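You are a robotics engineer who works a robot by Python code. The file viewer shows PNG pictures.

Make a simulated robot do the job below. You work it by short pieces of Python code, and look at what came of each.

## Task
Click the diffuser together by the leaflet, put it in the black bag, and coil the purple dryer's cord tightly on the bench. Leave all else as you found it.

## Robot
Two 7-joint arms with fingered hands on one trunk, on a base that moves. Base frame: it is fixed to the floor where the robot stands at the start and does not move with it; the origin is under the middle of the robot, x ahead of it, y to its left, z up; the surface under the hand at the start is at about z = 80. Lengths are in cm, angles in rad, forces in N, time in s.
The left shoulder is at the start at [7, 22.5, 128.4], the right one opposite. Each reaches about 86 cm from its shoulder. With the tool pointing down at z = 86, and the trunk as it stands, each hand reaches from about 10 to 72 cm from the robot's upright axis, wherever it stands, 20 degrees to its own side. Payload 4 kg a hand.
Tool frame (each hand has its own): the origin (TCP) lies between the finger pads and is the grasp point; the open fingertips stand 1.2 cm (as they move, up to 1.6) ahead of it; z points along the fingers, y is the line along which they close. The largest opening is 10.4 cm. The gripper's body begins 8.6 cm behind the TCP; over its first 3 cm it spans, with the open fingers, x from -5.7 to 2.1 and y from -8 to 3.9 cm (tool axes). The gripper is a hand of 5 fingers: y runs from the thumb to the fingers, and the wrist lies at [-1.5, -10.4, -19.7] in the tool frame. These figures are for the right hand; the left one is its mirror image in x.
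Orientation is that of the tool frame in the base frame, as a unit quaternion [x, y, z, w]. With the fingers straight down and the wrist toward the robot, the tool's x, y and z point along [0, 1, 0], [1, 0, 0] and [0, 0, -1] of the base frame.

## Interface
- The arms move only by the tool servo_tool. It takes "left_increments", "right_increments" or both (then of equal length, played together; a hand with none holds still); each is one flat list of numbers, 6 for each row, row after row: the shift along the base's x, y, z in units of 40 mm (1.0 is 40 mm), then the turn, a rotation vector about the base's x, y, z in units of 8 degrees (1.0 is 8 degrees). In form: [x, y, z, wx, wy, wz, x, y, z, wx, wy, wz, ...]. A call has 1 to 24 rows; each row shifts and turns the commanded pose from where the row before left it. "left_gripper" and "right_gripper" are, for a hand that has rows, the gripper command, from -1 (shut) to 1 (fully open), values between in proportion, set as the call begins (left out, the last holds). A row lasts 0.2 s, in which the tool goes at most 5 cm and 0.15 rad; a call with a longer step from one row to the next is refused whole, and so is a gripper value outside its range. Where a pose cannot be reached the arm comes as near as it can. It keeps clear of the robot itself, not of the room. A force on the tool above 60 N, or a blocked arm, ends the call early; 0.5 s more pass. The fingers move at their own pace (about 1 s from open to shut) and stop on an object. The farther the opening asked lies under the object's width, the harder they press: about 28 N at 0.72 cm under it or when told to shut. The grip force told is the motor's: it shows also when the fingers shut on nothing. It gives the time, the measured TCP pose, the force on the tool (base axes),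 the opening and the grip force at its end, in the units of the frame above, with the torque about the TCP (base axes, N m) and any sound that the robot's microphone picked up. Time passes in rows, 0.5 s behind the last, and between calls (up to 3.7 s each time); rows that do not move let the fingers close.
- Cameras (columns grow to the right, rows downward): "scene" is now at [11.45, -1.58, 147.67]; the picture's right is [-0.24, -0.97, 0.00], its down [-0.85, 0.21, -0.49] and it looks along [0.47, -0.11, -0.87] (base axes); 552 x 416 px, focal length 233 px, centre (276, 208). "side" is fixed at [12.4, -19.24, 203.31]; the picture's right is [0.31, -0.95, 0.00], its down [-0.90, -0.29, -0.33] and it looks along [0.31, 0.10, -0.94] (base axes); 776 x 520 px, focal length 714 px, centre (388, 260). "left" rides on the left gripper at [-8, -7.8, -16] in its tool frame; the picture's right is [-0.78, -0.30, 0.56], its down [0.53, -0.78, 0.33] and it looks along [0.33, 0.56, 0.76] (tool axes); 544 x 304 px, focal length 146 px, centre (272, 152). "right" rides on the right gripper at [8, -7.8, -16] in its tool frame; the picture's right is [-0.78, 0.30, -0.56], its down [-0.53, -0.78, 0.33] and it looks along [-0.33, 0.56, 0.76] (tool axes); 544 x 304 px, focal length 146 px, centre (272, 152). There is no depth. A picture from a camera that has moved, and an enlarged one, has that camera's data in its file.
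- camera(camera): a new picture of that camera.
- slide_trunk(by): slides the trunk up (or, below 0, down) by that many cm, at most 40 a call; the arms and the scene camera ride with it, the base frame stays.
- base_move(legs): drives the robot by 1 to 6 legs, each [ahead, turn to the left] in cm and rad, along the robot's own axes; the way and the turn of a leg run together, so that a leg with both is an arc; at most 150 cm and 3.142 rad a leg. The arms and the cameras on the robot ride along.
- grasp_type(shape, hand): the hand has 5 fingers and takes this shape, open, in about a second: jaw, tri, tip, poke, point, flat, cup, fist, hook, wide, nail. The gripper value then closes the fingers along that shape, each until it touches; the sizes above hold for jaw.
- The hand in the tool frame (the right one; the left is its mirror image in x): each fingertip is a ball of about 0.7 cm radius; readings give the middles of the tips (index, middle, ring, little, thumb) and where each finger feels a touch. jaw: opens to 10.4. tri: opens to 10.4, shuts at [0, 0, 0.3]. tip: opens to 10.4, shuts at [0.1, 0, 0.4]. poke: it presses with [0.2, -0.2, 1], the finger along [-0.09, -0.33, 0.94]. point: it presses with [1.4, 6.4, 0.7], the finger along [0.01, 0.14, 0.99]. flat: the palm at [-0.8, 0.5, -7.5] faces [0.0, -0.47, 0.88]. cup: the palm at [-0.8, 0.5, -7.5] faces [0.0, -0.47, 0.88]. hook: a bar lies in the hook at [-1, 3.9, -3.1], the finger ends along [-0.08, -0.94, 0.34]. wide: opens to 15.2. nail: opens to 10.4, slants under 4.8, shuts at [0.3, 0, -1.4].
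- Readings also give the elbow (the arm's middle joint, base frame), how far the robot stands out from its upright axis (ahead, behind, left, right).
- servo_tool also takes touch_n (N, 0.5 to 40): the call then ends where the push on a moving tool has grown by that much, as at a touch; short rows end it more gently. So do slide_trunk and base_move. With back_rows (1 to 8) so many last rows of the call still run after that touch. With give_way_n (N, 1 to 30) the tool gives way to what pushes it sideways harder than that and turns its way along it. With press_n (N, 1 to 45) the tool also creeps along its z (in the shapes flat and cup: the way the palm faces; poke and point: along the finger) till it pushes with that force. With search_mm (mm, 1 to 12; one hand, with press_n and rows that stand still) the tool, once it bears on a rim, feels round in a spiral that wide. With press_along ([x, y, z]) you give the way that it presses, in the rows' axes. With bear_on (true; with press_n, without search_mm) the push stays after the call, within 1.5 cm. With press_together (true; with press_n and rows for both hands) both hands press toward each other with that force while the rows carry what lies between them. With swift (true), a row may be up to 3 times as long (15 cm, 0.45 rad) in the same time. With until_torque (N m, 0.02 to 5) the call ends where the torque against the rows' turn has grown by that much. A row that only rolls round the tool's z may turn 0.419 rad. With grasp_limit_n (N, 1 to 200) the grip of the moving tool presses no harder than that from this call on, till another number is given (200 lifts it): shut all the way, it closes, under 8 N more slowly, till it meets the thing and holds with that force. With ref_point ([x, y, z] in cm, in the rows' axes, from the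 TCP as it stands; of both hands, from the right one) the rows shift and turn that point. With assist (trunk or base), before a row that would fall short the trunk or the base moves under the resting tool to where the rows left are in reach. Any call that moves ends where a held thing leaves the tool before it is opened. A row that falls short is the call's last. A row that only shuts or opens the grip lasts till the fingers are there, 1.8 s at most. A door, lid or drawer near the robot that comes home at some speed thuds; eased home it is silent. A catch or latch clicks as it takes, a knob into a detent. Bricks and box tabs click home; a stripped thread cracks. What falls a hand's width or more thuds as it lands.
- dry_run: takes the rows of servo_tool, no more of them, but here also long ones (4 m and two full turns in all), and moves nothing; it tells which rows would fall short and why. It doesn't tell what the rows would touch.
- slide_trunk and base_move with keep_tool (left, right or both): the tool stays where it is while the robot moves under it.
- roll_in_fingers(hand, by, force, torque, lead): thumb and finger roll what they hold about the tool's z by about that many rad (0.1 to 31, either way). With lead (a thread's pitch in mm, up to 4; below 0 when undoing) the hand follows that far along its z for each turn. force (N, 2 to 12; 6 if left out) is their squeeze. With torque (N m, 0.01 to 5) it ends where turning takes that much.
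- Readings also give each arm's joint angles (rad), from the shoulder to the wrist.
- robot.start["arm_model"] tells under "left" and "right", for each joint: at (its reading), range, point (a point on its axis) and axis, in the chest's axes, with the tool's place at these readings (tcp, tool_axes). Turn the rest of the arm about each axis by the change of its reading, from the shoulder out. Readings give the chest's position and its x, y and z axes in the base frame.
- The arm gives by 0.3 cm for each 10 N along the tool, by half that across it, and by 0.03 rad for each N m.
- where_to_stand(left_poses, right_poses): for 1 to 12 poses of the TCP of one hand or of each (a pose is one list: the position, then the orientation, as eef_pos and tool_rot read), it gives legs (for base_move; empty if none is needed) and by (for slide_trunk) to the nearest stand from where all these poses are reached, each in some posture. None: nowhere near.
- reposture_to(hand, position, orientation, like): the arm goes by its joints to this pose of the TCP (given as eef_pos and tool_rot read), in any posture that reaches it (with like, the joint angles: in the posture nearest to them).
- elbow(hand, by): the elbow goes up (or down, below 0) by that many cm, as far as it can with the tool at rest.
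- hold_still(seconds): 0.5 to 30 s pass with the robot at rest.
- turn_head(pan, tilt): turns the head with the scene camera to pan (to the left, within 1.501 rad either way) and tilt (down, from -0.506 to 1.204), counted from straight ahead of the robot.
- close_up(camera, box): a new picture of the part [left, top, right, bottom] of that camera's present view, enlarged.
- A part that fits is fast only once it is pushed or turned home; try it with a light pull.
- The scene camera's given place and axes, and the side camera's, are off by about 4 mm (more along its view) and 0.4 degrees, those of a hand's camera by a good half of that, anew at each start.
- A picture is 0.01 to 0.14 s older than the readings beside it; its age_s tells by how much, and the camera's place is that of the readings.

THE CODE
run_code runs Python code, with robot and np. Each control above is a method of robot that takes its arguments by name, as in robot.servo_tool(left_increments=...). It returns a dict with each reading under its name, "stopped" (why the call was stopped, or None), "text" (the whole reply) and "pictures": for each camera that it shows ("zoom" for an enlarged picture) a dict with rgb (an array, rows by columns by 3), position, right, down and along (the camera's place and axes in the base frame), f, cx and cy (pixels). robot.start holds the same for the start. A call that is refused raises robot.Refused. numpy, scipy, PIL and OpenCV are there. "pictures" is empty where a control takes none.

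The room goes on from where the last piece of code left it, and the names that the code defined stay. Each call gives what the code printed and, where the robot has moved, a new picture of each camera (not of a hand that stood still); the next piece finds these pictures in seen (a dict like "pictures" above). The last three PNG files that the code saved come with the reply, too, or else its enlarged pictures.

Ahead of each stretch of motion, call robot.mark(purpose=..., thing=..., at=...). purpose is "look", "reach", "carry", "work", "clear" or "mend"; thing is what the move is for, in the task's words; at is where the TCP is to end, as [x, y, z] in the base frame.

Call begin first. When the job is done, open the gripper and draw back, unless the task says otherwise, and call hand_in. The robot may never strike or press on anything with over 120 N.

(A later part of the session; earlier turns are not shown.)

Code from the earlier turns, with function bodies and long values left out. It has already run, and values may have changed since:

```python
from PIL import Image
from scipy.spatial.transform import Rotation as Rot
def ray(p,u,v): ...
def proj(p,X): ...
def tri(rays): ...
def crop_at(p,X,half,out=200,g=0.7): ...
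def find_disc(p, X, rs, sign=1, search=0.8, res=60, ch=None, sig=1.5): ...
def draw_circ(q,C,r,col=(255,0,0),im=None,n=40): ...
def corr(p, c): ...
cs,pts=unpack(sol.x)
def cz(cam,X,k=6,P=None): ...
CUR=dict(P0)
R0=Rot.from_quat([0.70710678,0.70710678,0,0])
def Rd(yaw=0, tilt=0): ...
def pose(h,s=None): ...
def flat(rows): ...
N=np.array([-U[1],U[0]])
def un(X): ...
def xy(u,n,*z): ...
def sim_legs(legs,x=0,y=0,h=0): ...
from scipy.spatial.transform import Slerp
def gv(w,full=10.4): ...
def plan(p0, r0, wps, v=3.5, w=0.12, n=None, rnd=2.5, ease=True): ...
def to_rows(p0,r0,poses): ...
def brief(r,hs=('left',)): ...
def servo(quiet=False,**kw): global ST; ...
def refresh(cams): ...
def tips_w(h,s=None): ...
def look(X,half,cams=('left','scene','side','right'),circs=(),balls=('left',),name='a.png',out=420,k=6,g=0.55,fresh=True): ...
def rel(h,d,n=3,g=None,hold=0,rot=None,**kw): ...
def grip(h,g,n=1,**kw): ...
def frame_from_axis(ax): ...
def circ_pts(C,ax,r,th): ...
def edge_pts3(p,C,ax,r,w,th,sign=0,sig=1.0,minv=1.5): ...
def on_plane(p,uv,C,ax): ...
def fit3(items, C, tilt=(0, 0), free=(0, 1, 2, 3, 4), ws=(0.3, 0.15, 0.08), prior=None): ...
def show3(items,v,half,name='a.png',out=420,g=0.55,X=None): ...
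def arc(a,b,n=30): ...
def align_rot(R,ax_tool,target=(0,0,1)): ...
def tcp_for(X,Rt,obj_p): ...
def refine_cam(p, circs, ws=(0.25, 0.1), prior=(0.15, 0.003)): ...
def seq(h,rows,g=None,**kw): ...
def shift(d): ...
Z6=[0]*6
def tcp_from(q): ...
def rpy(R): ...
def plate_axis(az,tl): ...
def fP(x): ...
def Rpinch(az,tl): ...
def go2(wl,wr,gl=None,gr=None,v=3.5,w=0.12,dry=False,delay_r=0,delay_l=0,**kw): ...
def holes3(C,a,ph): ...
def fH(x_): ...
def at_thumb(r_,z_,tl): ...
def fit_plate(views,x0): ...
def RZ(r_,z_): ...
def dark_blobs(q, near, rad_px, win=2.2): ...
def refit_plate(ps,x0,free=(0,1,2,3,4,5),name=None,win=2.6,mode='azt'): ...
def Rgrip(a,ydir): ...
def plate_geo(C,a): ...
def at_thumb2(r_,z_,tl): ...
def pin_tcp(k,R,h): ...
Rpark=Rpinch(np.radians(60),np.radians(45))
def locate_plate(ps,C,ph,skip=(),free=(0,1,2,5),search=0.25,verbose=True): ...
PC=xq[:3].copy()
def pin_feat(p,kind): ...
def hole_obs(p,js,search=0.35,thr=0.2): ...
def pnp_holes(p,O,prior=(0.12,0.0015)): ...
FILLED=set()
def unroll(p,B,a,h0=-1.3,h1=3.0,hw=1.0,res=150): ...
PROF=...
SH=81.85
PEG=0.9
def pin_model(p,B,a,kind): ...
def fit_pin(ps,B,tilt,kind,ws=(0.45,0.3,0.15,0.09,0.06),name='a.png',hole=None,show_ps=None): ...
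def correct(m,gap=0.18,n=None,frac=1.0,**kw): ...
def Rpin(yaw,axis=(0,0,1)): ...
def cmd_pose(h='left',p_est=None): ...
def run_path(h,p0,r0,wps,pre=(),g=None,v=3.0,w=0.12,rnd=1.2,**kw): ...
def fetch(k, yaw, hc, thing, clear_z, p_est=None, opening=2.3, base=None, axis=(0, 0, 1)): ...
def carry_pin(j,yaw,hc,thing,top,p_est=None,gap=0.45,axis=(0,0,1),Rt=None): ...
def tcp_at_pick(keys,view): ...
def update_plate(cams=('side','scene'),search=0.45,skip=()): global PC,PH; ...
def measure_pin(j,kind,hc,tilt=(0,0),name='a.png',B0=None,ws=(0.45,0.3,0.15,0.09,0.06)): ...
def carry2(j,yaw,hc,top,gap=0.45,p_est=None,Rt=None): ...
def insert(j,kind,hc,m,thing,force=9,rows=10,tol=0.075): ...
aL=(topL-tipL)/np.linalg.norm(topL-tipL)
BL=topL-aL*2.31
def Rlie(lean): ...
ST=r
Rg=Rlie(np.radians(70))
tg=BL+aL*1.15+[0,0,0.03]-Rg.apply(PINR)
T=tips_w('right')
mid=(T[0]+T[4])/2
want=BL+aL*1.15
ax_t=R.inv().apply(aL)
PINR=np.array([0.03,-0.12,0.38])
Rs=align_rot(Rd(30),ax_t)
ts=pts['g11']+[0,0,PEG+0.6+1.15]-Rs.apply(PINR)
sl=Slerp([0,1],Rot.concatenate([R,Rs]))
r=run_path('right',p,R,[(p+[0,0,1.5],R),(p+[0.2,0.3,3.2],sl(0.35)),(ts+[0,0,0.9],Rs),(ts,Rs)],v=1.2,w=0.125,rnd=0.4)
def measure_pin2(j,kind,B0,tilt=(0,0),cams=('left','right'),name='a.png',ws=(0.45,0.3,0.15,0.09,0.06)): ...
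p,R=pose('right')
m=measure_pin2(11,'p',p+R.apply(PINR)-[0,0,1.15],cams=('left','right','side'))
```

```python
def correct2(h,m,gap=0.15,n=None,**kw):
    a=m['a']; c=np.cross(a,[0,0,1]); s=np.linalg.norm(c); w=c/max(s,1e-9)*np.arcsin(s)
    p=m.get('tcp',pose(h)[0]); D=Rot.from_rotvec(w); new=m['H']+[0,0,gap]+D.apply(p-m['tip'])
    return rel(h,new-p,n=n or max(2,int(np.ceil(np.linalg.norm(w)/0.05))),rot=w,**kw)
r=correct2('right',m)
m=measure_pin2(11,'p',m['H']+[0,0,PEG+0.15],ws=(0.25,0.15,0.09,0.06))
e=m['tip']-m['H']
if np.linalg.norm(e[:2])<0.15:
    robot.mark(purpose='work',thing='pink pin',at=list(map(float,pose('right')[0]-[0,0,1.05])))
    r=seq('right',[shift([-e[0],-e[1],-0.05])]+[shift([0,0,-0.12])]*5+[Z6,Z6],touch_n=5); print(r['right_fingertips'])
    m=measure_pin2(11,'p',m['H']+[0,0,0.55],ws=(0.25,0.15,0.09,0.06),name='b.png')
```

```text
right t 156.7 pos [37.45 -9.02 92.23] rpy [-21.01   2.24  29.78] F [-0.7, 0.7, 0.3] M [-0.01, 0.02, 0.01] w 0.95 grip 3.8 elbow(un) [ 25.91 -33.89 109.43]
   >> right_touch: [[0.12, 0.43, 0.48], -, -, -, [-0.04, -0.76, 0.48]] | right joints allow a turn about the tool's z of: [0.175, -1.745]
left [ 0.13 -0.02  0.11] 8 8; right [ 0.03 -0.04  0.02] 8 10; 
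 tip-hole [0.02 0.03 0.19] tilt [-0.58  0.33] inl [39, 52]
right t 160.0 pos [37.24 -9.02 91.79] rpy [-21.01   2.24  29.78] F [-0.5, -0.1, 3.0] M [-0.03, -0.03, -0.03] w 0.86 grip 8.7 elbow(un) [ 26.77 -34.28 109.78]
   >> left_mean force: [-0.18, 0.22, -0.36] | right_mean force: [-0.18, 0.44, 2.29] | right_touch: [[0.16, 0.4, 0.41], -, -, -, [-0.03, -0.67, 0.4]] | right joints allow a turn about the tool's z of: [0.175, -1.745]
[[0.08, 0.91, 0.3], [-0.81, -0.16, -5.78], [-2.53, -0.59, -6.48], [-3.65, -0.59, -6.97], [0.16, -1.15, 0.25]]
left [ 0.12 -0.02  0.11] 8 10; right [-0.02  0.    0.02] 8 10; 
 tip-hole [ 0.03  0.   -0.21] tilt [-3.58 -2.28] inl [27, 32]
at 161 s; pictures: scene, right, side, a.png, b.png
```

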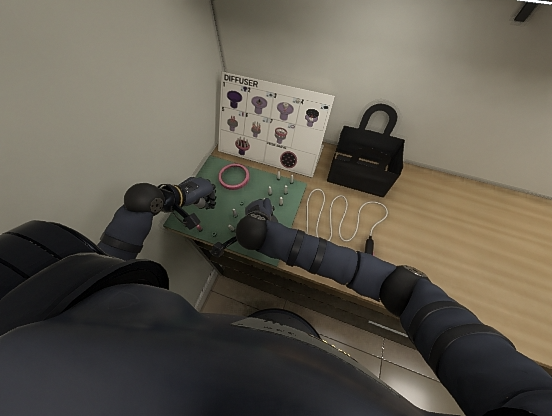

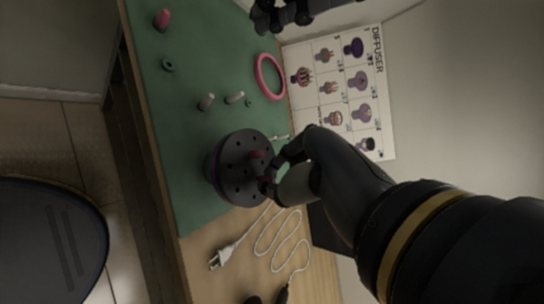

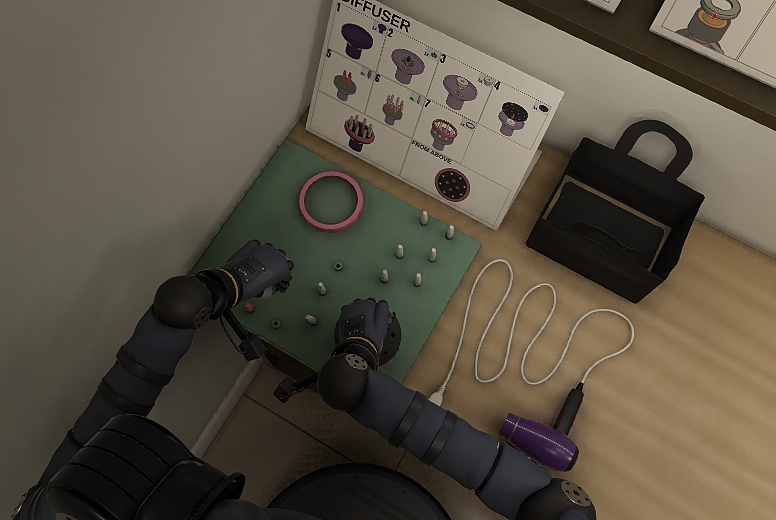

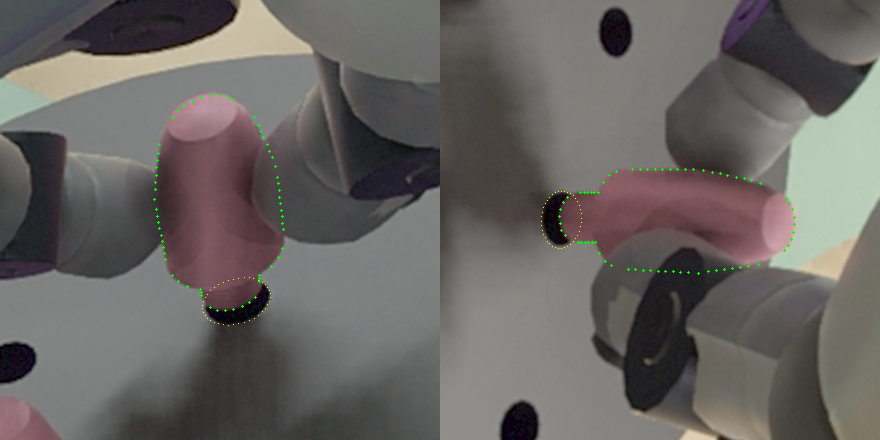

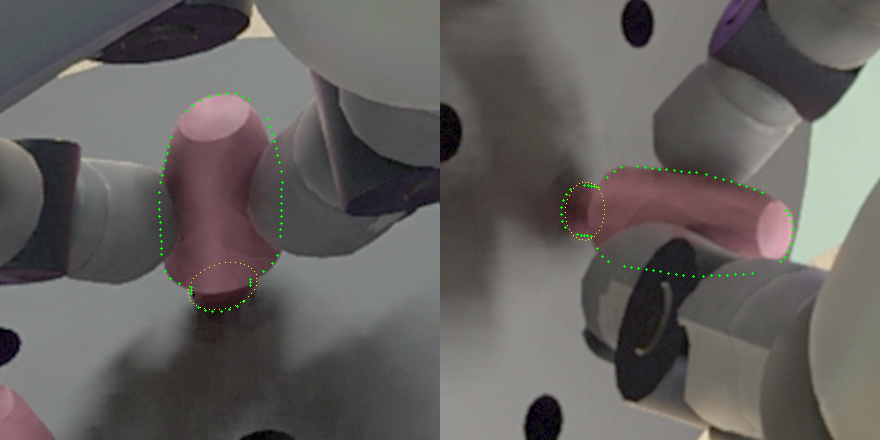

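```python
a=m['a']; d=-a[:2]*2.2
r=seq('right',[shift([d[0]/2,d[1]/2,-0.05])]*2+[Z6]*7,press_n=6.5,press_along=[0,0,-1],grasp_limit_n=12); print(r['right_fingertips'])
m=measure_pin2(11,'p',m['H']+[0,0,0.3],ws=(0.35,0.25,0.15,0.09,0.06),name='b.png')
```

```text
right t 165.1 pos [37.41 -9.02 91.42] rpy [-20.98   2.01  29.98] F [-0.7, -0.2, 5.7] M [-0.01, 0.01, -0.02] w 0.8 grip 12.4 elbow(un) [ 26.63 -34.21 109.77]
   >> left_mean force: [0.05, -0.11, 0.12] | right_mean force: [-0.8, 0.41, 5.08] | right_touch: [[-0.01, 0.52, 0.39], -, -, -, [-0.15, -0.68, 0.26]] | right joints allow a turn about the tool's z of: [0.175, -1.745]
[[0.08, 0.91, 0.3], [-0.85, -0.37, -5.76], [-2.54, -0.44, -6.5], [-3.65, -0.59, -6.97], [0.09, -1.04, 0.31]]
left [ 0.11 -0.01  0.11] 9 10; right [-0.01 -0.07  0.01] 8 9; 
 tip-hole [ 0.11 -0.12 -0.37] tilt [2.42 3.27] inl [25, 19]
at 166 s; pictures: scene, right, side, b.png
```

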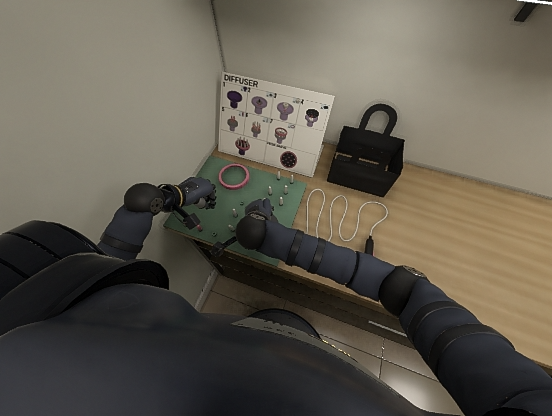

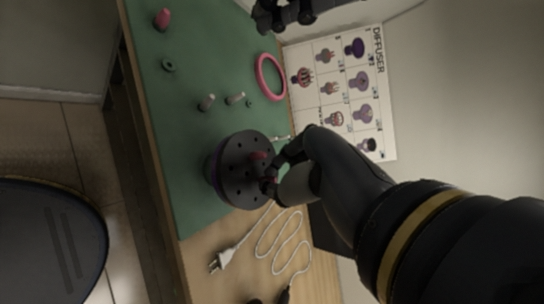

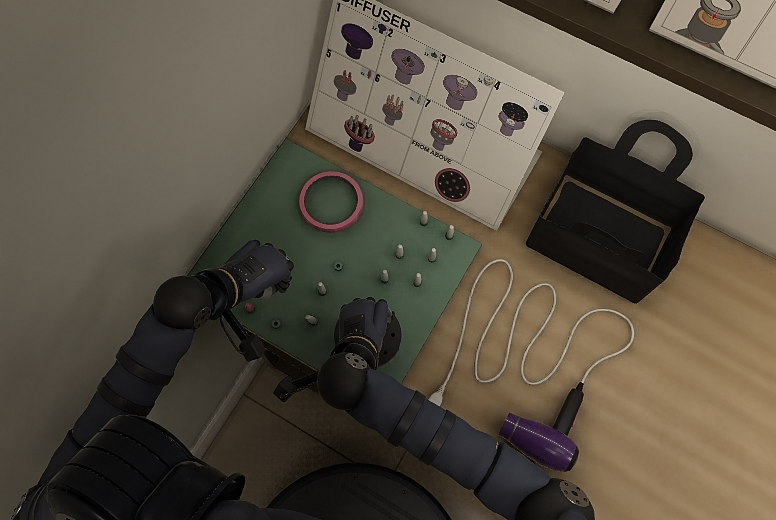

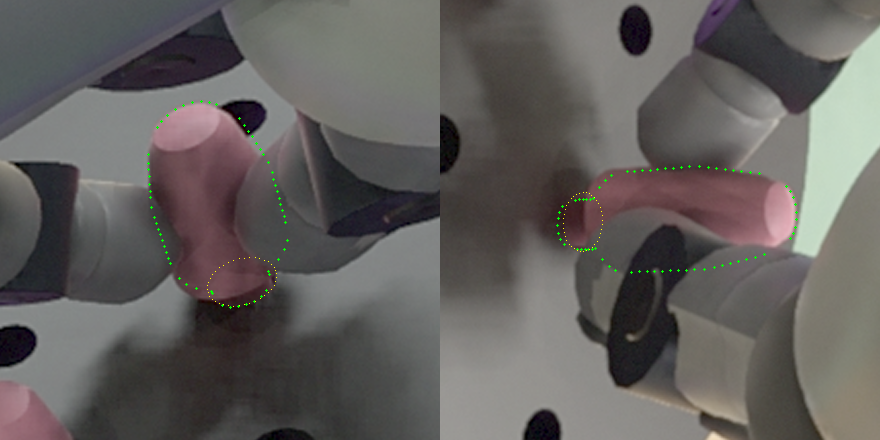

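```python
def pin_top(j,kind,cams=('left','right'),depth=0.5,name='a.png',search=0.45):
    H=pts['g%d'%j]; free=[k for k in range(12) if k not in FILLED and k!=j]; rays=[];ims=[]
    L=PROF[kind][-1,0]+PEG; X=H+[0,0,L-depth]; refresh(list(cams))
    for c in cams:
        pw=cz(c,PC,3.6 if c in('left','right') else 6); x,n1,n2=pnp_holes(pw,hole_obs(pw,free,search=0.55,thr=0.17))
        p=corr(cz(c,X-[0,0,1],6),x); s,r_,C=find_disc(p,X,[0.325],1,search,res=60); rays.append(ray(p,*proj(p,C)))
        q=crop_at(p,X-[0,0,1],2.6,400,0.55); draw_circ(q,C,0.325,(0,255,0)); draw_circ(q,H,0.35,(255,255,0)); ims.append(q['rgb'])
    Image.fromarray(np.hstack(ims)).save(name)
    T,e=tri(rays); d=T-H; print('top-hole',d,'depth',round(L-np.linalg.norm(d),2),'lean',np.degrees(d[:2]/d[2]),'miss',np.round(e,2)); return T
T=pin_top(11,'p',search=0.6)
```

```text
top-hole [0.1  0.13 2.84] depth 0.37 lean [2.11 2.62] miss [0.02 0.02]
at 169 s; pictures: a.png
```

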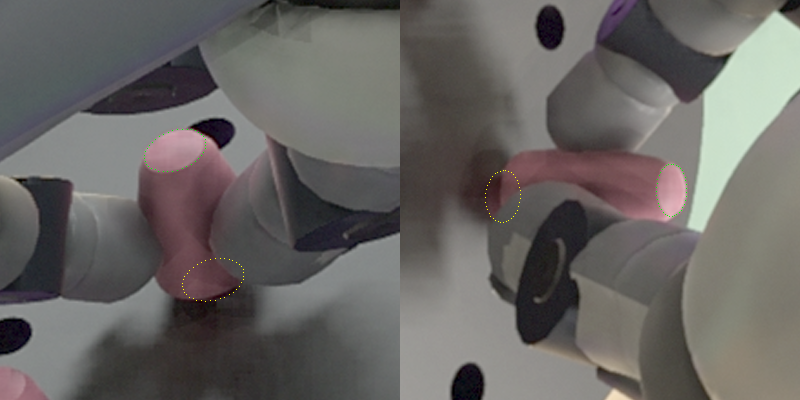

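```python
p,R=cmd_pose('right'); Rv=Rd(30); PUSH=np.array([0.0,-0.22,0.98])
t=pts['g11']+[0.03,0.04,2.84+0.55]-Rv.apply(PUSH)
r=run_path('right',p+[0,0,0.2],R,[(p+[0,0,1.6],R),(t,Rv)],pre=[shift([0,0,0.15]),shift([0,0,0.05])],g=gv(2.1),v=1.2,w=0.12,rnd=0.4)
r=grip('right',-1,grasp_limit_n=12); print(r['right_fingertips'])
T=pin_top(11,'p',cams=('left','right'),depth=0.37,search=0.5)
Tw=tips_w('right'); print('tips mid - top',(Tw[0]+Tw[4])/2-T)
Z=look(T,2.6,cams=('left','right'),out=480,k=6,balls=('right',),g=0.55,name='b.png')
```

```text
right t 173.5 pos [37.6  -9.23 93.93] rpy [-0.11  0.2  29.84] F [-0.1, -0.3, -0.3] M [0.01, 0.0, 0.0] w 2.42 grip 0.1 elbow(un) [ 27.69 -39.2  109.97]
   >> right joints allow a turn about the tool's z of: [0.698, -2.094]
right t 175.2 pos [37.61 -9.25 93.92] rpy [-0.27  0.24 29.84] F [0.1, -0.1, 0.0] M [-0.02, -0.01, -0.01] w 0.0 grip 11.7 elbow(un) [ 27.69 -39.2  109.97]
   >> left_mean force: [-0.16, -0.14, 0.09] | right_mean force: [-0.06, -0.14, -0.01] | right joints allow a turn about the tool's z of: [0.698, -2.094]
[[0.15, 0.26, 0.28], [-0.86, -0.38, -4.95], [-2.52, -0.73, -5.75], [-3.67, -0.78, -6.29], [0.02, -0.88, 0.29]]
top-hole [-0.42  0.07  3.48] depth -0.3 lean [-6.84  1.09] miss [0.1 0.1]
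tips mid - top [ 0.36 -0.1   0.62]
at 177 s; pictures: scene, right, side, a.png, b.png
```

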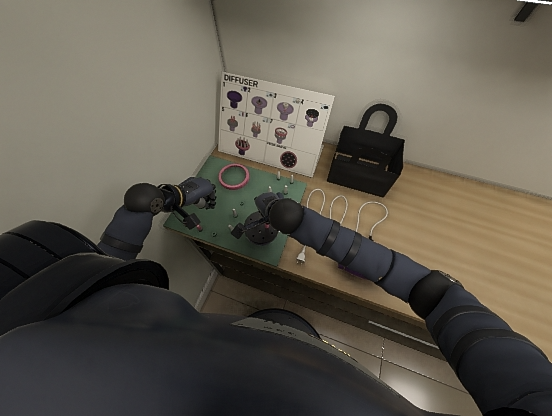

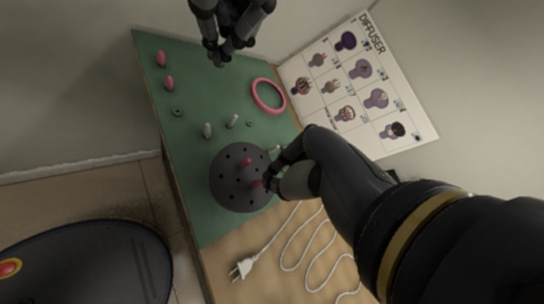

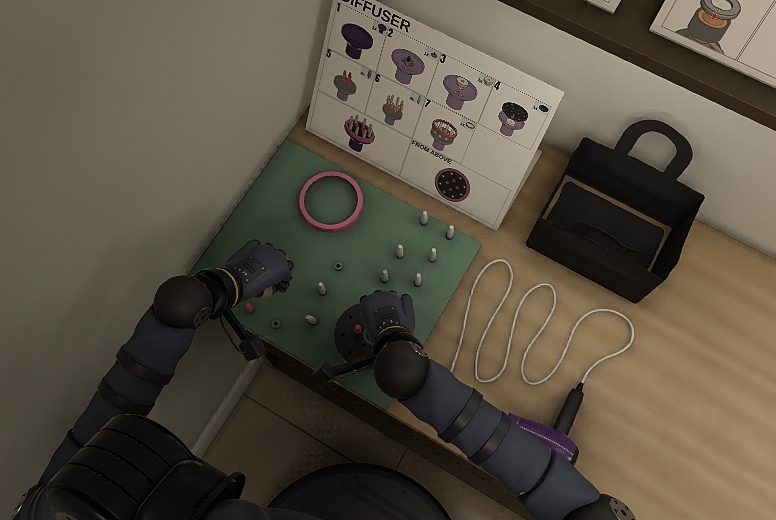

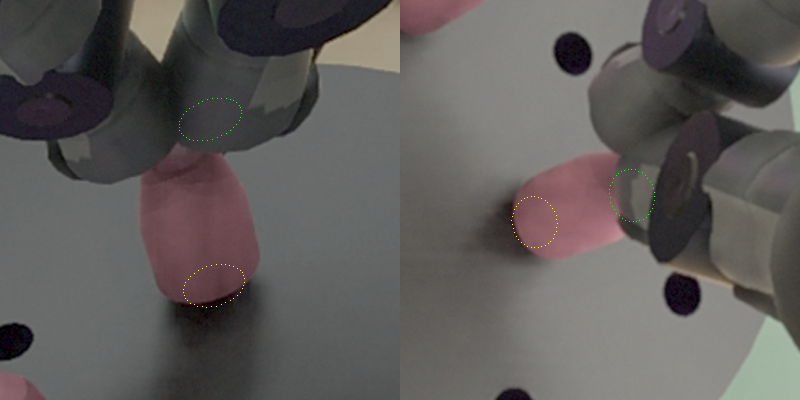

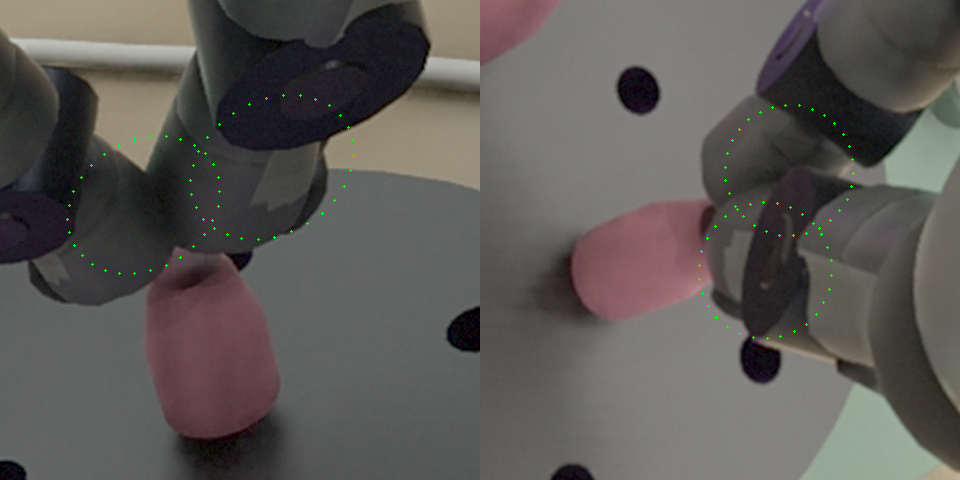

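```python
r=seq('right',[shift([0.08,0.08,-0.3])]+[Z6]*8,press_n=11,press_along=[0,0,-1]); print(r['right_fingertips'])
Z=look(pts['g11']+[0,0,1.3],2.8,cams=('left','right'),out=480,k=6,balls=(),g=0.55,name='b.png',circs=[[*pts['g11'],0.59]])
```

```text
right t 181.5 pos [37.73 -9.   92.76] rpy [ 0.    0.   29.84] F [0.2, 0.1, 6.4] M [-0.02, 0.04, 0.02] w 0.0 grip 7.3 elbow(un) [ 27.13 -39.07 109.83]
   >> left_mean force: [-0.05, 0.09, -0.03] | right_mean force: [-0.65, 0.22, 8.79] | right_touch: [[0.02, -0.01, 0.72], -, -, -, [-0.21, -0.42, 0.71]] | right joints allow a turn about the tool's z of: [0.698, -2.094] | heard: snap
[[0.3, -0.01, 0.25], [-0.78, -0.34, -5.29], [-2.54, -0.67, -5.99], [-3.65, -0.75, -6.59], [-0.31, -0.7, 0.31]]
at 182 s; pictures: scene, right, side, b.png
```

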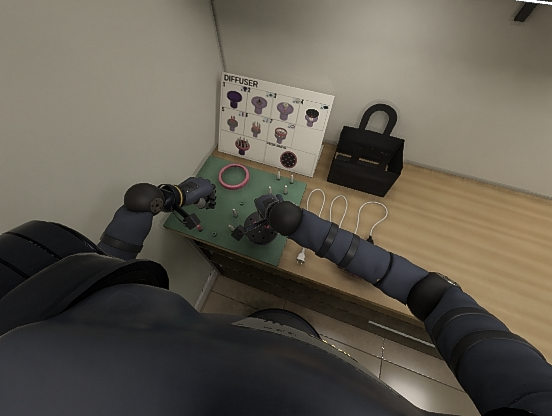

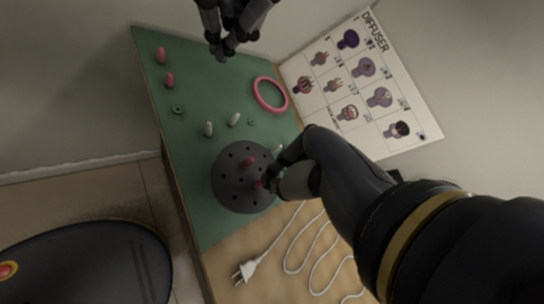

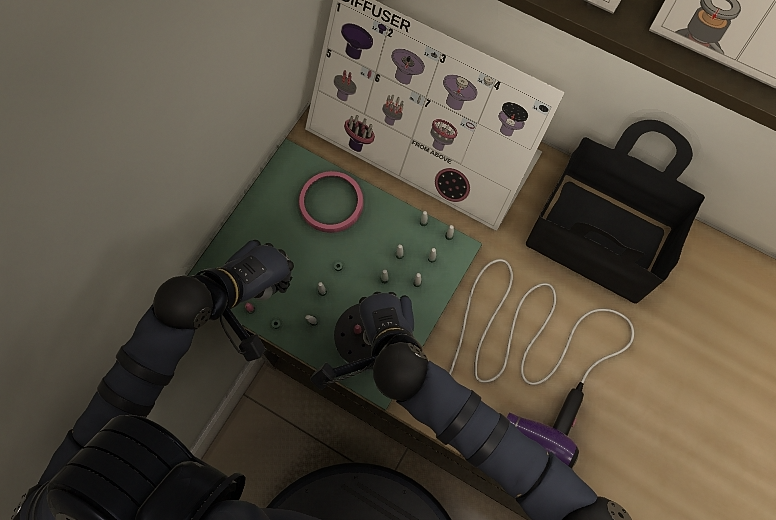

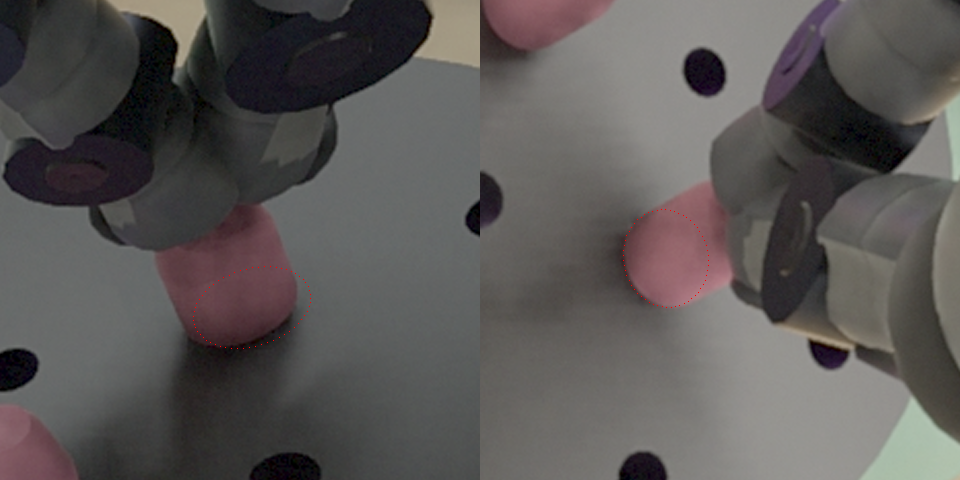

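```python
FILLED.add(11)
WR=np.array([1.5,-10.4,-19.7])
def shoulder(trunk): 
    return np.array([-4.42,-16.42,128.42+trunk])+Rot.from_euler('z',-0.219).apply([6.98,22.5,0])
def swivel_geo(p,R,trunk):
    S=shoulder(trunk); W=np.array(p)+R.apply(WR); d=np.linalg.norm(W-S); ax=(W-S)/d
    L1,L2=33.05,30.9; a=(L1**2-L2**2+d*d)/(2*d); r=np.sqrt(max(L1**2-a*a,0))
    dn=np.array([0,0,-1.])+ax*ax[2]; dn/=np.linalg.norm(dn); lat=np.cross(dn,ax); lat*=np.sign(lat@[*N,0]) or 1
    return S+ax*a,r,dn,lat
log=[([48.84,-2.01,86.21],Rd(-25),0,[8.76,19.33,98.63]),([37.46,-7.64,87.15],Rot.from_euler('xyz',[-5.88,-5.77,-24.68],degrees=True)*R0,0,[-1.76,16.31,98.01]),
([55.52,-0.97,85.59],Rd(-15),0,[14.34,16.27,98.3]),([37.63,-7.56,89.28],Rd(-15),0,[1.89,13.44,96.4]),([47.18,12.73,85.89],Rd(-22.6),0,[2.68,23.36,100.72]),
([47,15.09,96.05],Rd(-28),0,[4.31,26.85,103.46]),([41.61,1.48,98.49],Rd(-29.7),0,[6.27,24.36,101.35]),([36.27,9.57,83.74],Rpin(-15),0,[-9.69,22.09,104.53]),
([37.39,-9.13,92.84],Rpin(-10),7,[-1.83,11.64,104.12]),([39.06,7.19,96.01],Rpin(-25),7,[-5.35,27.88,113.96]),([39.06,7.19,96.01],Rpin(-25),7,[-5.52,19.5,108.08])]
for p_,R_,tk,el in log:
    C,r_,dn,lat=swivel_geo(p_,R_,tk); E=xy(*el)-C
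    print(p_,'swivel',np.degrees(np.arctan2(E@lat,E@dn)).round(0),'r',round(r_,1),np.linalg.norm(E).round(1),'n',el[1])
def elbow_n(p,R,tk,sw):
    C,r_,dn,lat=swivel_geo(p,R,tk); return un(C+r_*(dn*np.cos(np.radians(sw))+lat*np.sin(np.radians(sw))))
for k,yaw in [('p3',-10),('p3',5),('p2',0),('p2',12)]:
    for z in (83.5,89,95):
        print(k,yaw,z,[elbow_n([*pts[k][:2],z],Rpin(yaw),7,sw)[1].round(1) for sw in (30,45,60,75)],'wrist',un(np.array([*pts[k][:2],z])+Rpin(yaw).apply(WR)))
```

```text
[48.84, -2.01, 86.21] swivel 31.0 r 25.0 25.1 n 19.33
[37.46, -7.64, 87.15] swivel 24.0 r 27.9 28.2 n 16.31
[55.52, -0.97, 85.59] swivel 23.0 r 22.7 22.5 n 16.27
[37.63, -7.56, 89.28] swivel 15.0 r 28.3 28.4 n 13.44
[47.18, 12.73, 85.89] swivel 41.0 r 24.5 24.7 n 23.36
[47, 15.09, 96.05] swivel 42.0 r 25.7 25.8 n 26.85
[41.61, 1.48, 98.49] swivel 38.0 r 28.6 28.7 n 24.36
[36.27, 9.57, 83.74] swivel 57.0 r 27.3 27.4 n 22.09
[37.39, -9.13, 92.84] swivel 8.0 r 27.7 27.8 n 11.64
[39.06, 7.19, 96.01] swivel 62.0 r 27.8 28.1 n 27.88
[39.06, 7.19, 96.01] swivel 41.0 r 27.8 27.8 n 19.5
p3 -10 83.5 [np.float64(9.5), np.float64(15.2), np.float64(21.0), np.float64(26.3)] wrist [ 20.93  23.27 102.11]
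p3 -10 89 [np.float64(10.2), np.float64(16.2), np.float64(22.1), np.float64(27.5)] wrist [ 20.93  23.27 107.61]
p3 -10 95 [np.float64(11.8), np.float64(17.8), np.float64(23.6), np.float64(28.9)] wrist [ 20.93  23.27 113.61]
p3 5 83.5 [np.float64(9.5), np.float64(15.6), np.float64(21.6), np.float64(27.0)] wrist [ 21.11  20.06 102.11]
p3 5 89 [np.float64(10.2), np.float64(16.6), np.float64(22.7), np.float64(28.3)] wrist [ 21.11  20.06 107.61]
p3 5 95 [np.float64(11.7), np.float64(18.1), np.float64(24.2), np.float64(29.7)] wrist [ 21.11  20.06 113.61]
p2 0 83.5 [np.float64(10.2), np.float64(15.6), np.float64(21.0), np.float64(26.1)] wrist [ 20.93  26.53 102.11]
p2 0 89 [np.float64(11.0), np.float64(16.5), np.float64(22.1), np.float64(27.3)] wrist [ 20.93  26.53 107.61]
p2 0 95 [np.float64(12.6), np.float64(18.1), np.float64(23.6), np.float64(28.6)] wrist [ 20.93  26.53 113.61]
p2 12 83.5 [np.float64(10.0), np.float64(15.7), np.float64(21.3), np.float64(26.6)] wrist [ 21.45  24.   102.11]
p2 12 89 [np.float64(10.8), np.float64(16.7), np.float64(22.5), np.float64(27.8)] wrist [ 21.45  24.   107.61]
p2 12 95 [np.float64(12.4), np.float64(18.2), np.float64(24.0), np.float64(29.2)] wrist [ 21.45  24.   113.61]
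at 182 s; pictures: none, as the robot has not moved
```

```python
PINCH=np.array([0.09,-0.08,0.33])
p,R=cmd_pose('right'); park=np.array([35,-24,97.])
pr0=p; rows_r=to_rows(p,R,plan(p,R,[(p+[0,-0.3,2.5],R),(park,Rpark)],2.5,0.12,None,1.0))
p,R=pose('left'); Rk=Rpin(-5); t=np.array([*pts['p3'][:2],SH+1.35])-Rk.apply(PINCH)
rows_l=to_rows(p,R,plan(p,R,[(t+[0.3,-1.5,6],Rk),(t+[0,0,2.6],Rk)],2.0,0.08,None,1.0))
n=max(len(rows_l),len(rows_r)); rows_l+=[Z6]*(n-len(rows_l)); rows_r+=[Z6]*(n-len(rows_r))
robot.mark(purpose='reach',thing='pink pin',at=list(map(float,t)))
d=robot.dry_run(left_increments=flat(rows_l),right_increments=flat(rows_r)); print(d['text'].split('\n')[0])
r=servo(left_increments=flat(rows_l),right_increments=flat(rows_r),left_gripper=gv(2.4),right_gripper=gv(2.0)); print(r['stands out'])
pe=tcp_at_pick(['w1','w2','w3','w4','w5','w6','w7','p3','p2'],'l9'); print(t-pe)
update_plate()
```

```text
every row is in reach
left t 184.8 pos [37.31 14.42 86.23] rpy [ 0.09 -5.84 -4.96] F [0.8, 0.0, 0.7] M [0.01, 0.0, 0.01] w 2.27 grip 0.0 elbow(un) [ -8.76  13.74 107.57]
right t 184.8 pos [ 35.   -24.21  96.8 ] rpy [ -0.34 -44.86  60.41] F [0.3, 0.0, -0.3] M [0.0, -0.02, 0.02] w 2.18 grip 0.1 elbow(un) [ 21.19 -61.54 116.  ]
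   >> left joints allow a turn about the tool's z of: [3.84, -0.524] | right joints allow a turn about the tool's z of: [1.571, -4.189]
[45.0, 27.0, 45.7, 51.8]
tcp by cam [37.38 14.41 86.12] n 4 rms 0.005
[-0.01 -0.   -2.58]
plate [37.51 -7.51 89.53] [ 0.    0.   17.63] n 20 med 0.011
at 185 s; pictures: scene, right, left, side, 713_zoom.png, 716_zoom.png, 717_zoom.png
```

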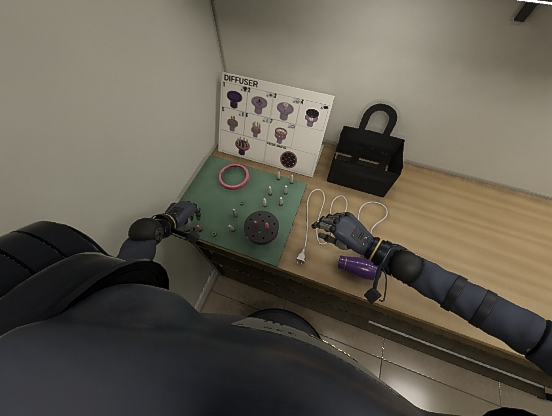

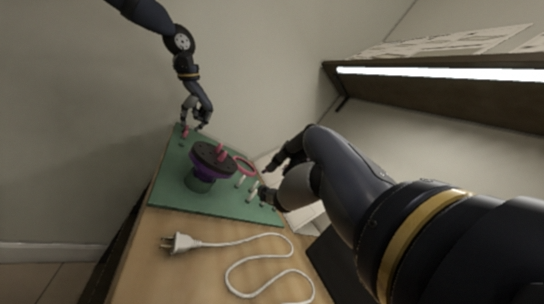

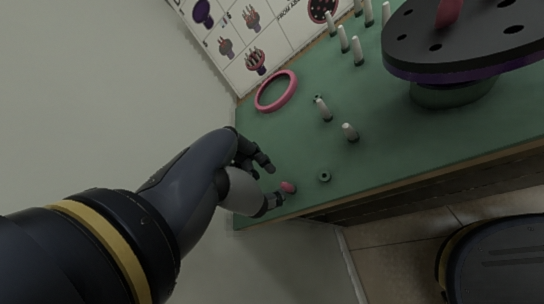

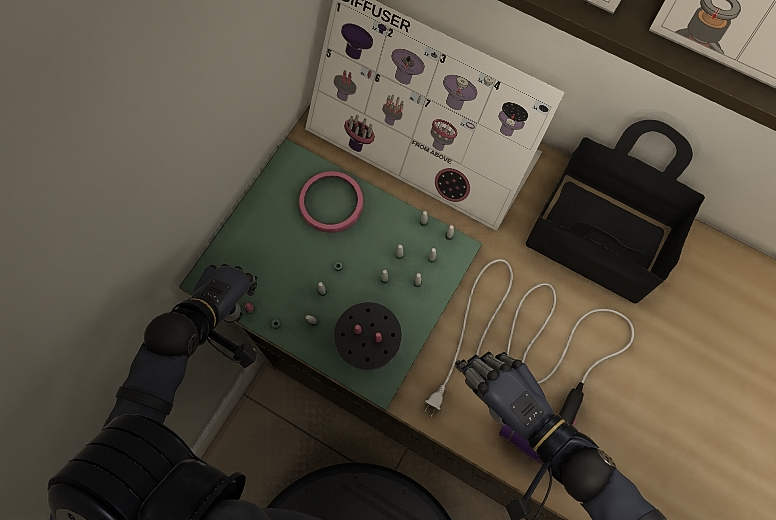

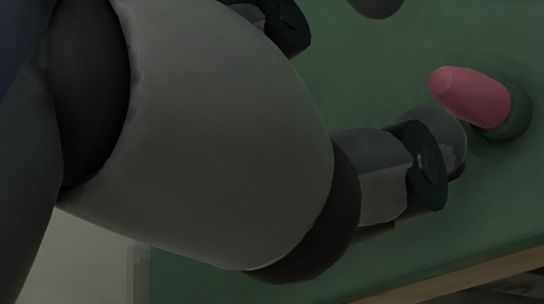

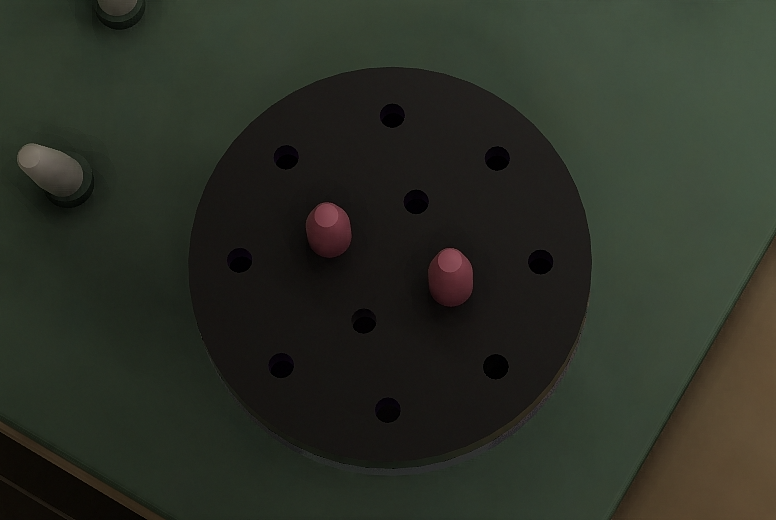

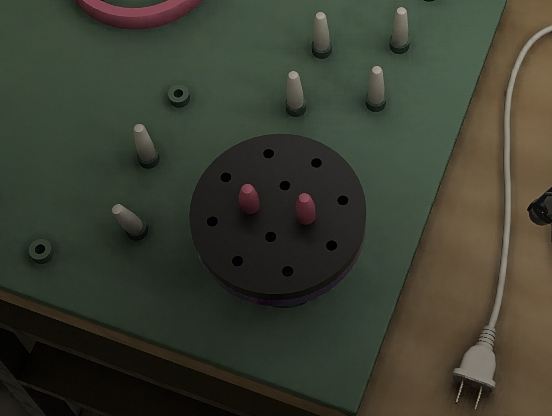

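```python
import inspect
refresh(['scene','side','left','right'])
Image.fromarray(CUR['side']['rgb']).save('s.png')
Image.fromarray(CUR['scene']['rgb']).save('c.png')
Z=look(pts['p3']+[0,0,-1],4,cams=('left','scene','side'),name='a.png')
print(ST['text']); print(pts['p3'],pts['p2'])
```

```text
time_s: 184.8
left_eef_pos: [37.31, 14.42, 86.23]
left_tool_rot: [0.736, 0.675, 0.035, 0.037]
left_wrist_force: [0.8, 0.0, 0.7]
left_moment: [0.01, 0.0, 0.01]
left_gripper_width: 2.27
left_finger_force: 0.0
left_shape: tip
left_fingertips: [[-0.01, 1.74, 0.45], [0.86, -0.36, -4.7], [2.52, -0.69, -5.43], [3.72, -0.74, -6.17], [-0.05, -1.98, 0.32]]
left_joint angles: [-0.557, 0.239, 0.391, 2.005, 0.496, -0.806, -0.147]
left_elbow: [-5.52, 15.33, 107.57]
right_eef_pos: [35.0, -24.21, 96.8]
right_tool_rot: [0.237, 0.893, 0.368, 0.1]
right_wrist_force: [0.3, 0.0, -0.3]
right_moment: [0.0, -0.02, 0.02]
right_gripper_width: 2.18
right_finger_force: 0.1
right_shape: tip
right_fingertips: [[-0.02, 1.8, 0.43], [-0.75, -0.39, -4.67], [-2.49, -0.72, -5.42], [-3.6, -0.78, -6.17], [0.01, -1.81, 0.32]]
right_joint angles: [0.646, 0.803, -1.471, 1.812, 0.244, 0.267, 0.499]
right_elbow: [7.14, -64.69, 116.0]
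left joints allow a turn about the tool's z of: [3.84, -0.524]
right joints allow a turn about the tool's z of: [1.571, -4.189]
trunk travel left (down, up): [-84.9, 9.1]
robot x, y, heading: [-4.51, -16.52, -0.22]
stands out: [45.0, 27.0, 45.7, 51.8]
chest position: [-4.45, -16.5, 135.42]
chest axes: [[0.9761, -0.2175, 0.0002], [0.2175, 0.9761, 0.0001], [-0.0002, 0.0, 1.0]]
head pan, tilt: [0.351, 1.051]
[37.33 14.5  84.16] [38.49 19.78 84.16]
at 185 s; pictures: s.png, c.png, a.png
```

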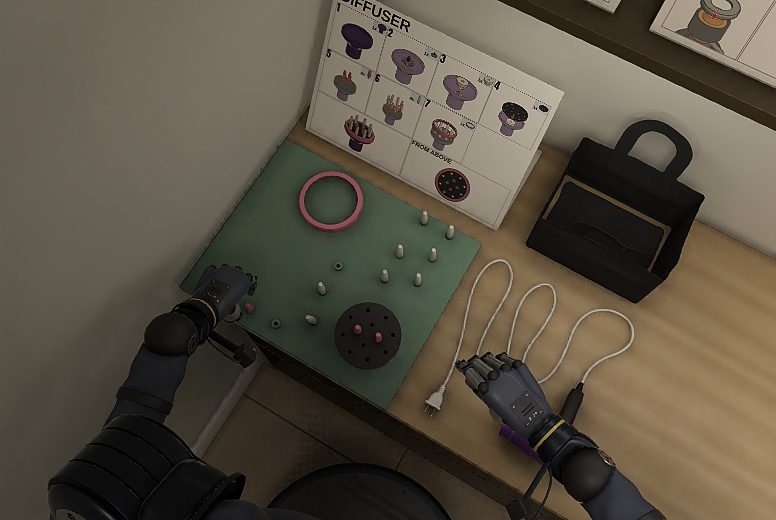

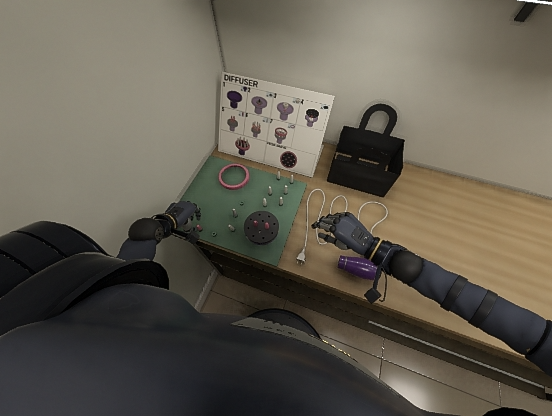

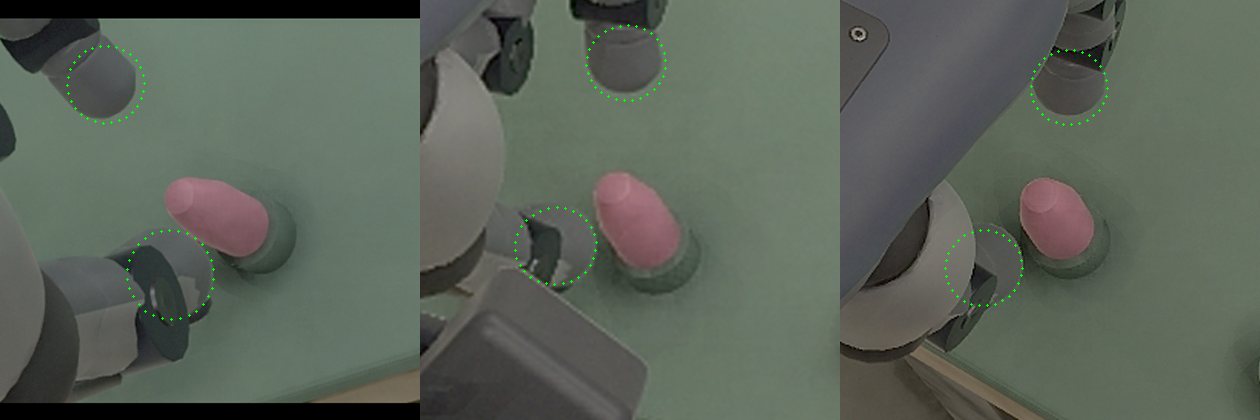

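```python
r=seq('left',[shift((t-pe)*f) for f in (0.3,0.4,0.22,0.08)])
refresh(['left'])
pe2=tcp_at_pick(['p2','p3','w7','w5','w6','w3','w4'],'v_p3b')
print(t-pe2)
Z=look(pts['p3']+[0,0,-1],3,cams=('left','scene','side'),name='a.png')
```

```text
left t 185.8 pos [37.38 14.37 83.46] rpy [ 0.09 -5.84 -4.96] F [0.1, -0.2, 0.3] M [-0.02, -0.01, -0.01] w 2.27 grip 0.0 elbow(un) [ -8.46  13.89 107.09]
   >> left joints allow a turn about the tool's z of: [4.712, -0.349]
tcp by cam [37.39 14.38 83.54] n 3 rms 0.006
[-0.02  0.02 -0.  ]
at 186 s; pictures: scene, left, side, a.png
```

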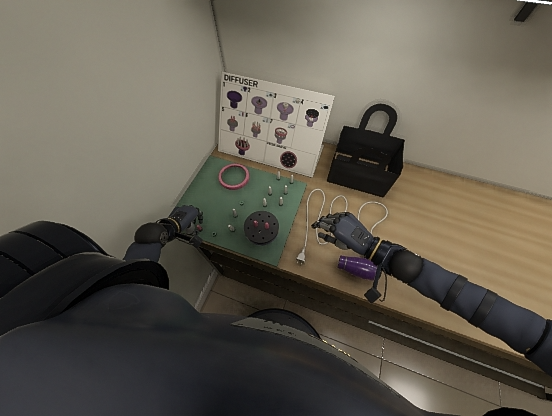

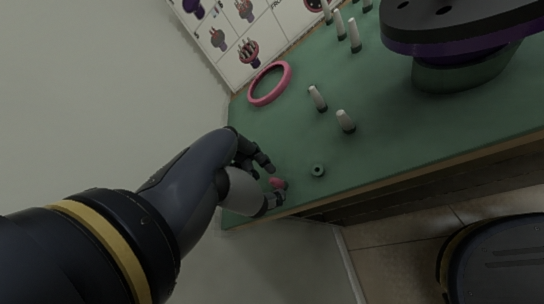

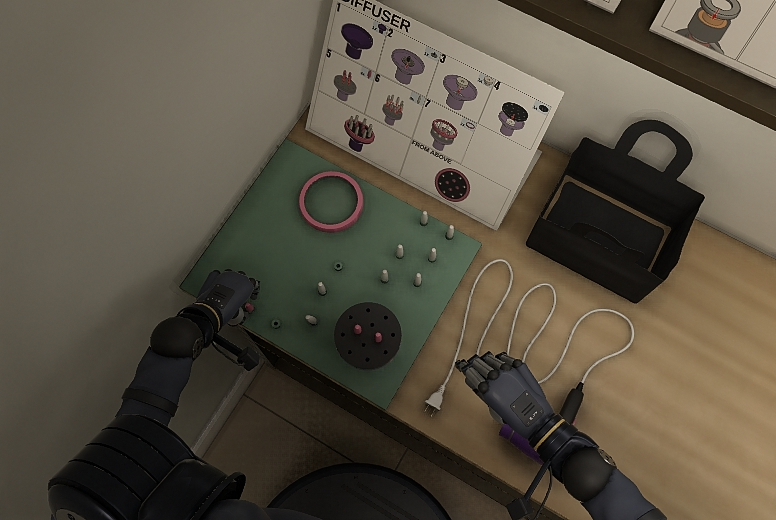

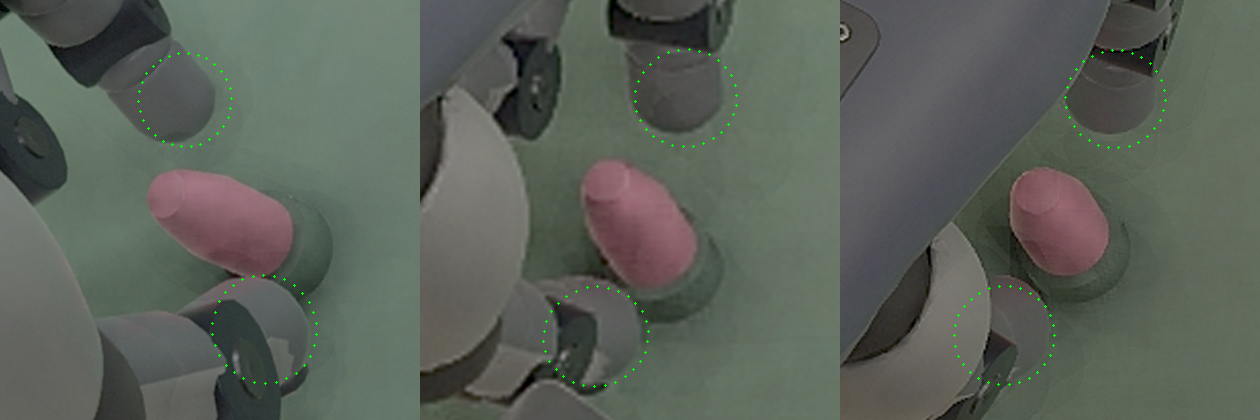

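```python
r=grip('left',-1,1,grasp_limit_n=11)
print([l for l in r['text'].split('\n') if 'finger' in l or 'touch' in l])
Z=look(pts['p3']+[0,0,-1],3,cams=('left','scene','side'),name='a.png')
```

```text
left t 186.9 pos [37.38 14.38 83.48] rpy [ 0.09 -5.84 -4.96] F [0.2, -0.6, 0.3] M [0.01, 0.02, 0.02] w 0.77 grip 11.2 elbow(un) [ -8.46  13.89 107.09]
   >> left_mean force: [-0.17, 0.12, -0.07] | left_touch: [[-0.13, 0.49, 0.37], -, -, -, [0.05, -0.59, 0.37]] | right_mean force: [0.1, 0.05, -0.08] | left joints allow a turn about the tool's z of: [4.712, -0.349]
['left_finger_force: 11.2', 'left_fingertips: [[-0.1, 1.03, 0.38], [0.92, -0.32, -4.86], [2.5, -0.67, -5.77], [3.6, -0.78, -6.42], [0.01, -1.12, 0.28]]', 'left_touch: [[-0.13, 0.49, 0.37], -, -, -, [0.05, -0.59, 0.37]]', 'right_finger_force: 0.1', 'right_fingertips: [[-0.02, 1.8, 0.43], [-0.75, -0.39, -4.67], [-2.49, -0.72, -5.42], [-3.6, -0.78, -6.17], [0.01, -1.81, 0.32]]']
at 187 s; pictures: scene, left, side, a.png
```

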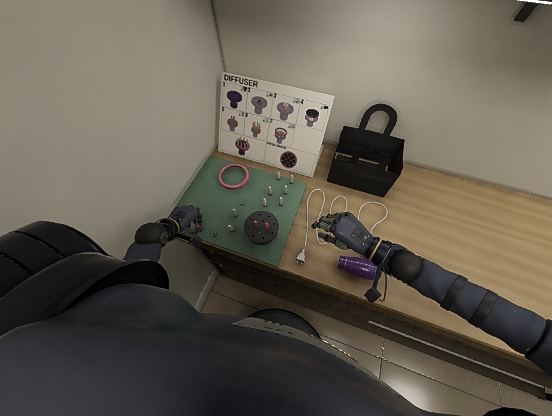

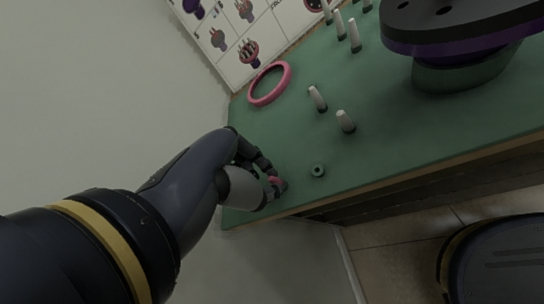

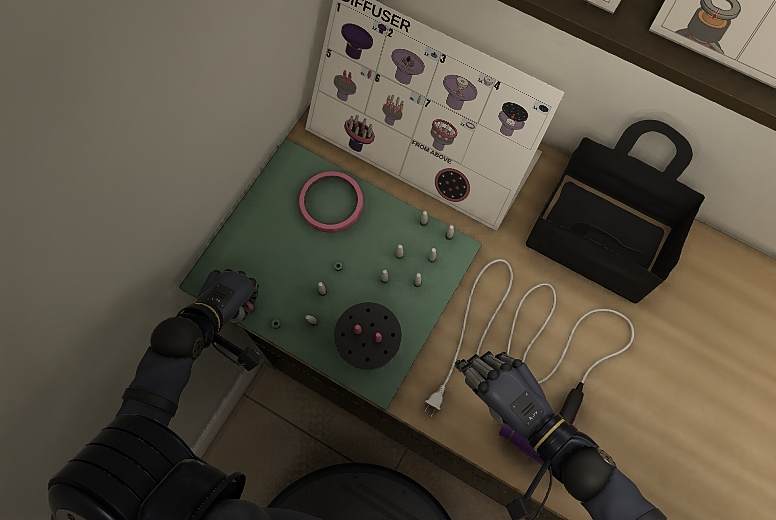

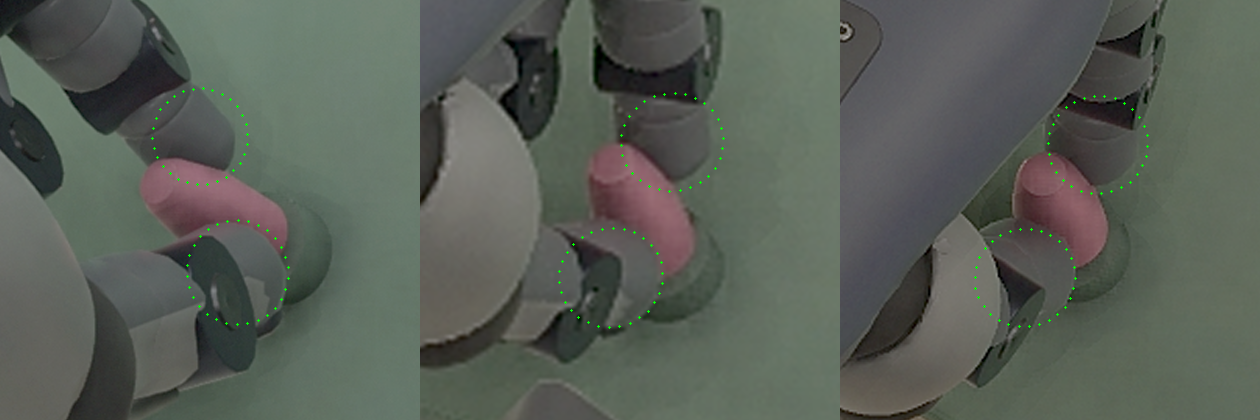

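```python
r=carry_pin(8,-5,1.35,'pink pin',95.6,p_est=pe2)
m=measure_pin(8,'p',1.35)
```

```text
left t 188.8 pos [37.97  5.81 95.2 ] rpy [ 0.07 -5.35 -4.87] F [0.3, 0.3, 0.0] M [-0.02, 0.02, 0.01] w 0.0 grip 5.5 elbow(un) [ -6.36  13.25 106.02]
   >> left joints allow a turn about the tool's z of: [4.363, -0.524] | heard: thud | stopped in row 8 (left hand): the held thing left the tool; the commanded pose is now the measured one
   STOPPED: stopped in row 8 (left hand): the held thing left the tool; the commanded pose is now the measured one
cams [ 0.14  0.01 -0.04] 9 9 [ 0.04 -0.01  0.07] 8 8 tcp [38.08  5.8  95.04] 
 tip-hole [-1.26 13.55  2.92] tilt [0. 0.] inl [0, 0] | in tool [ 0.09 -0.2   1.67] [0.01 5.3 ]
at 189 s; pictures: scene, left, side, a.png
```

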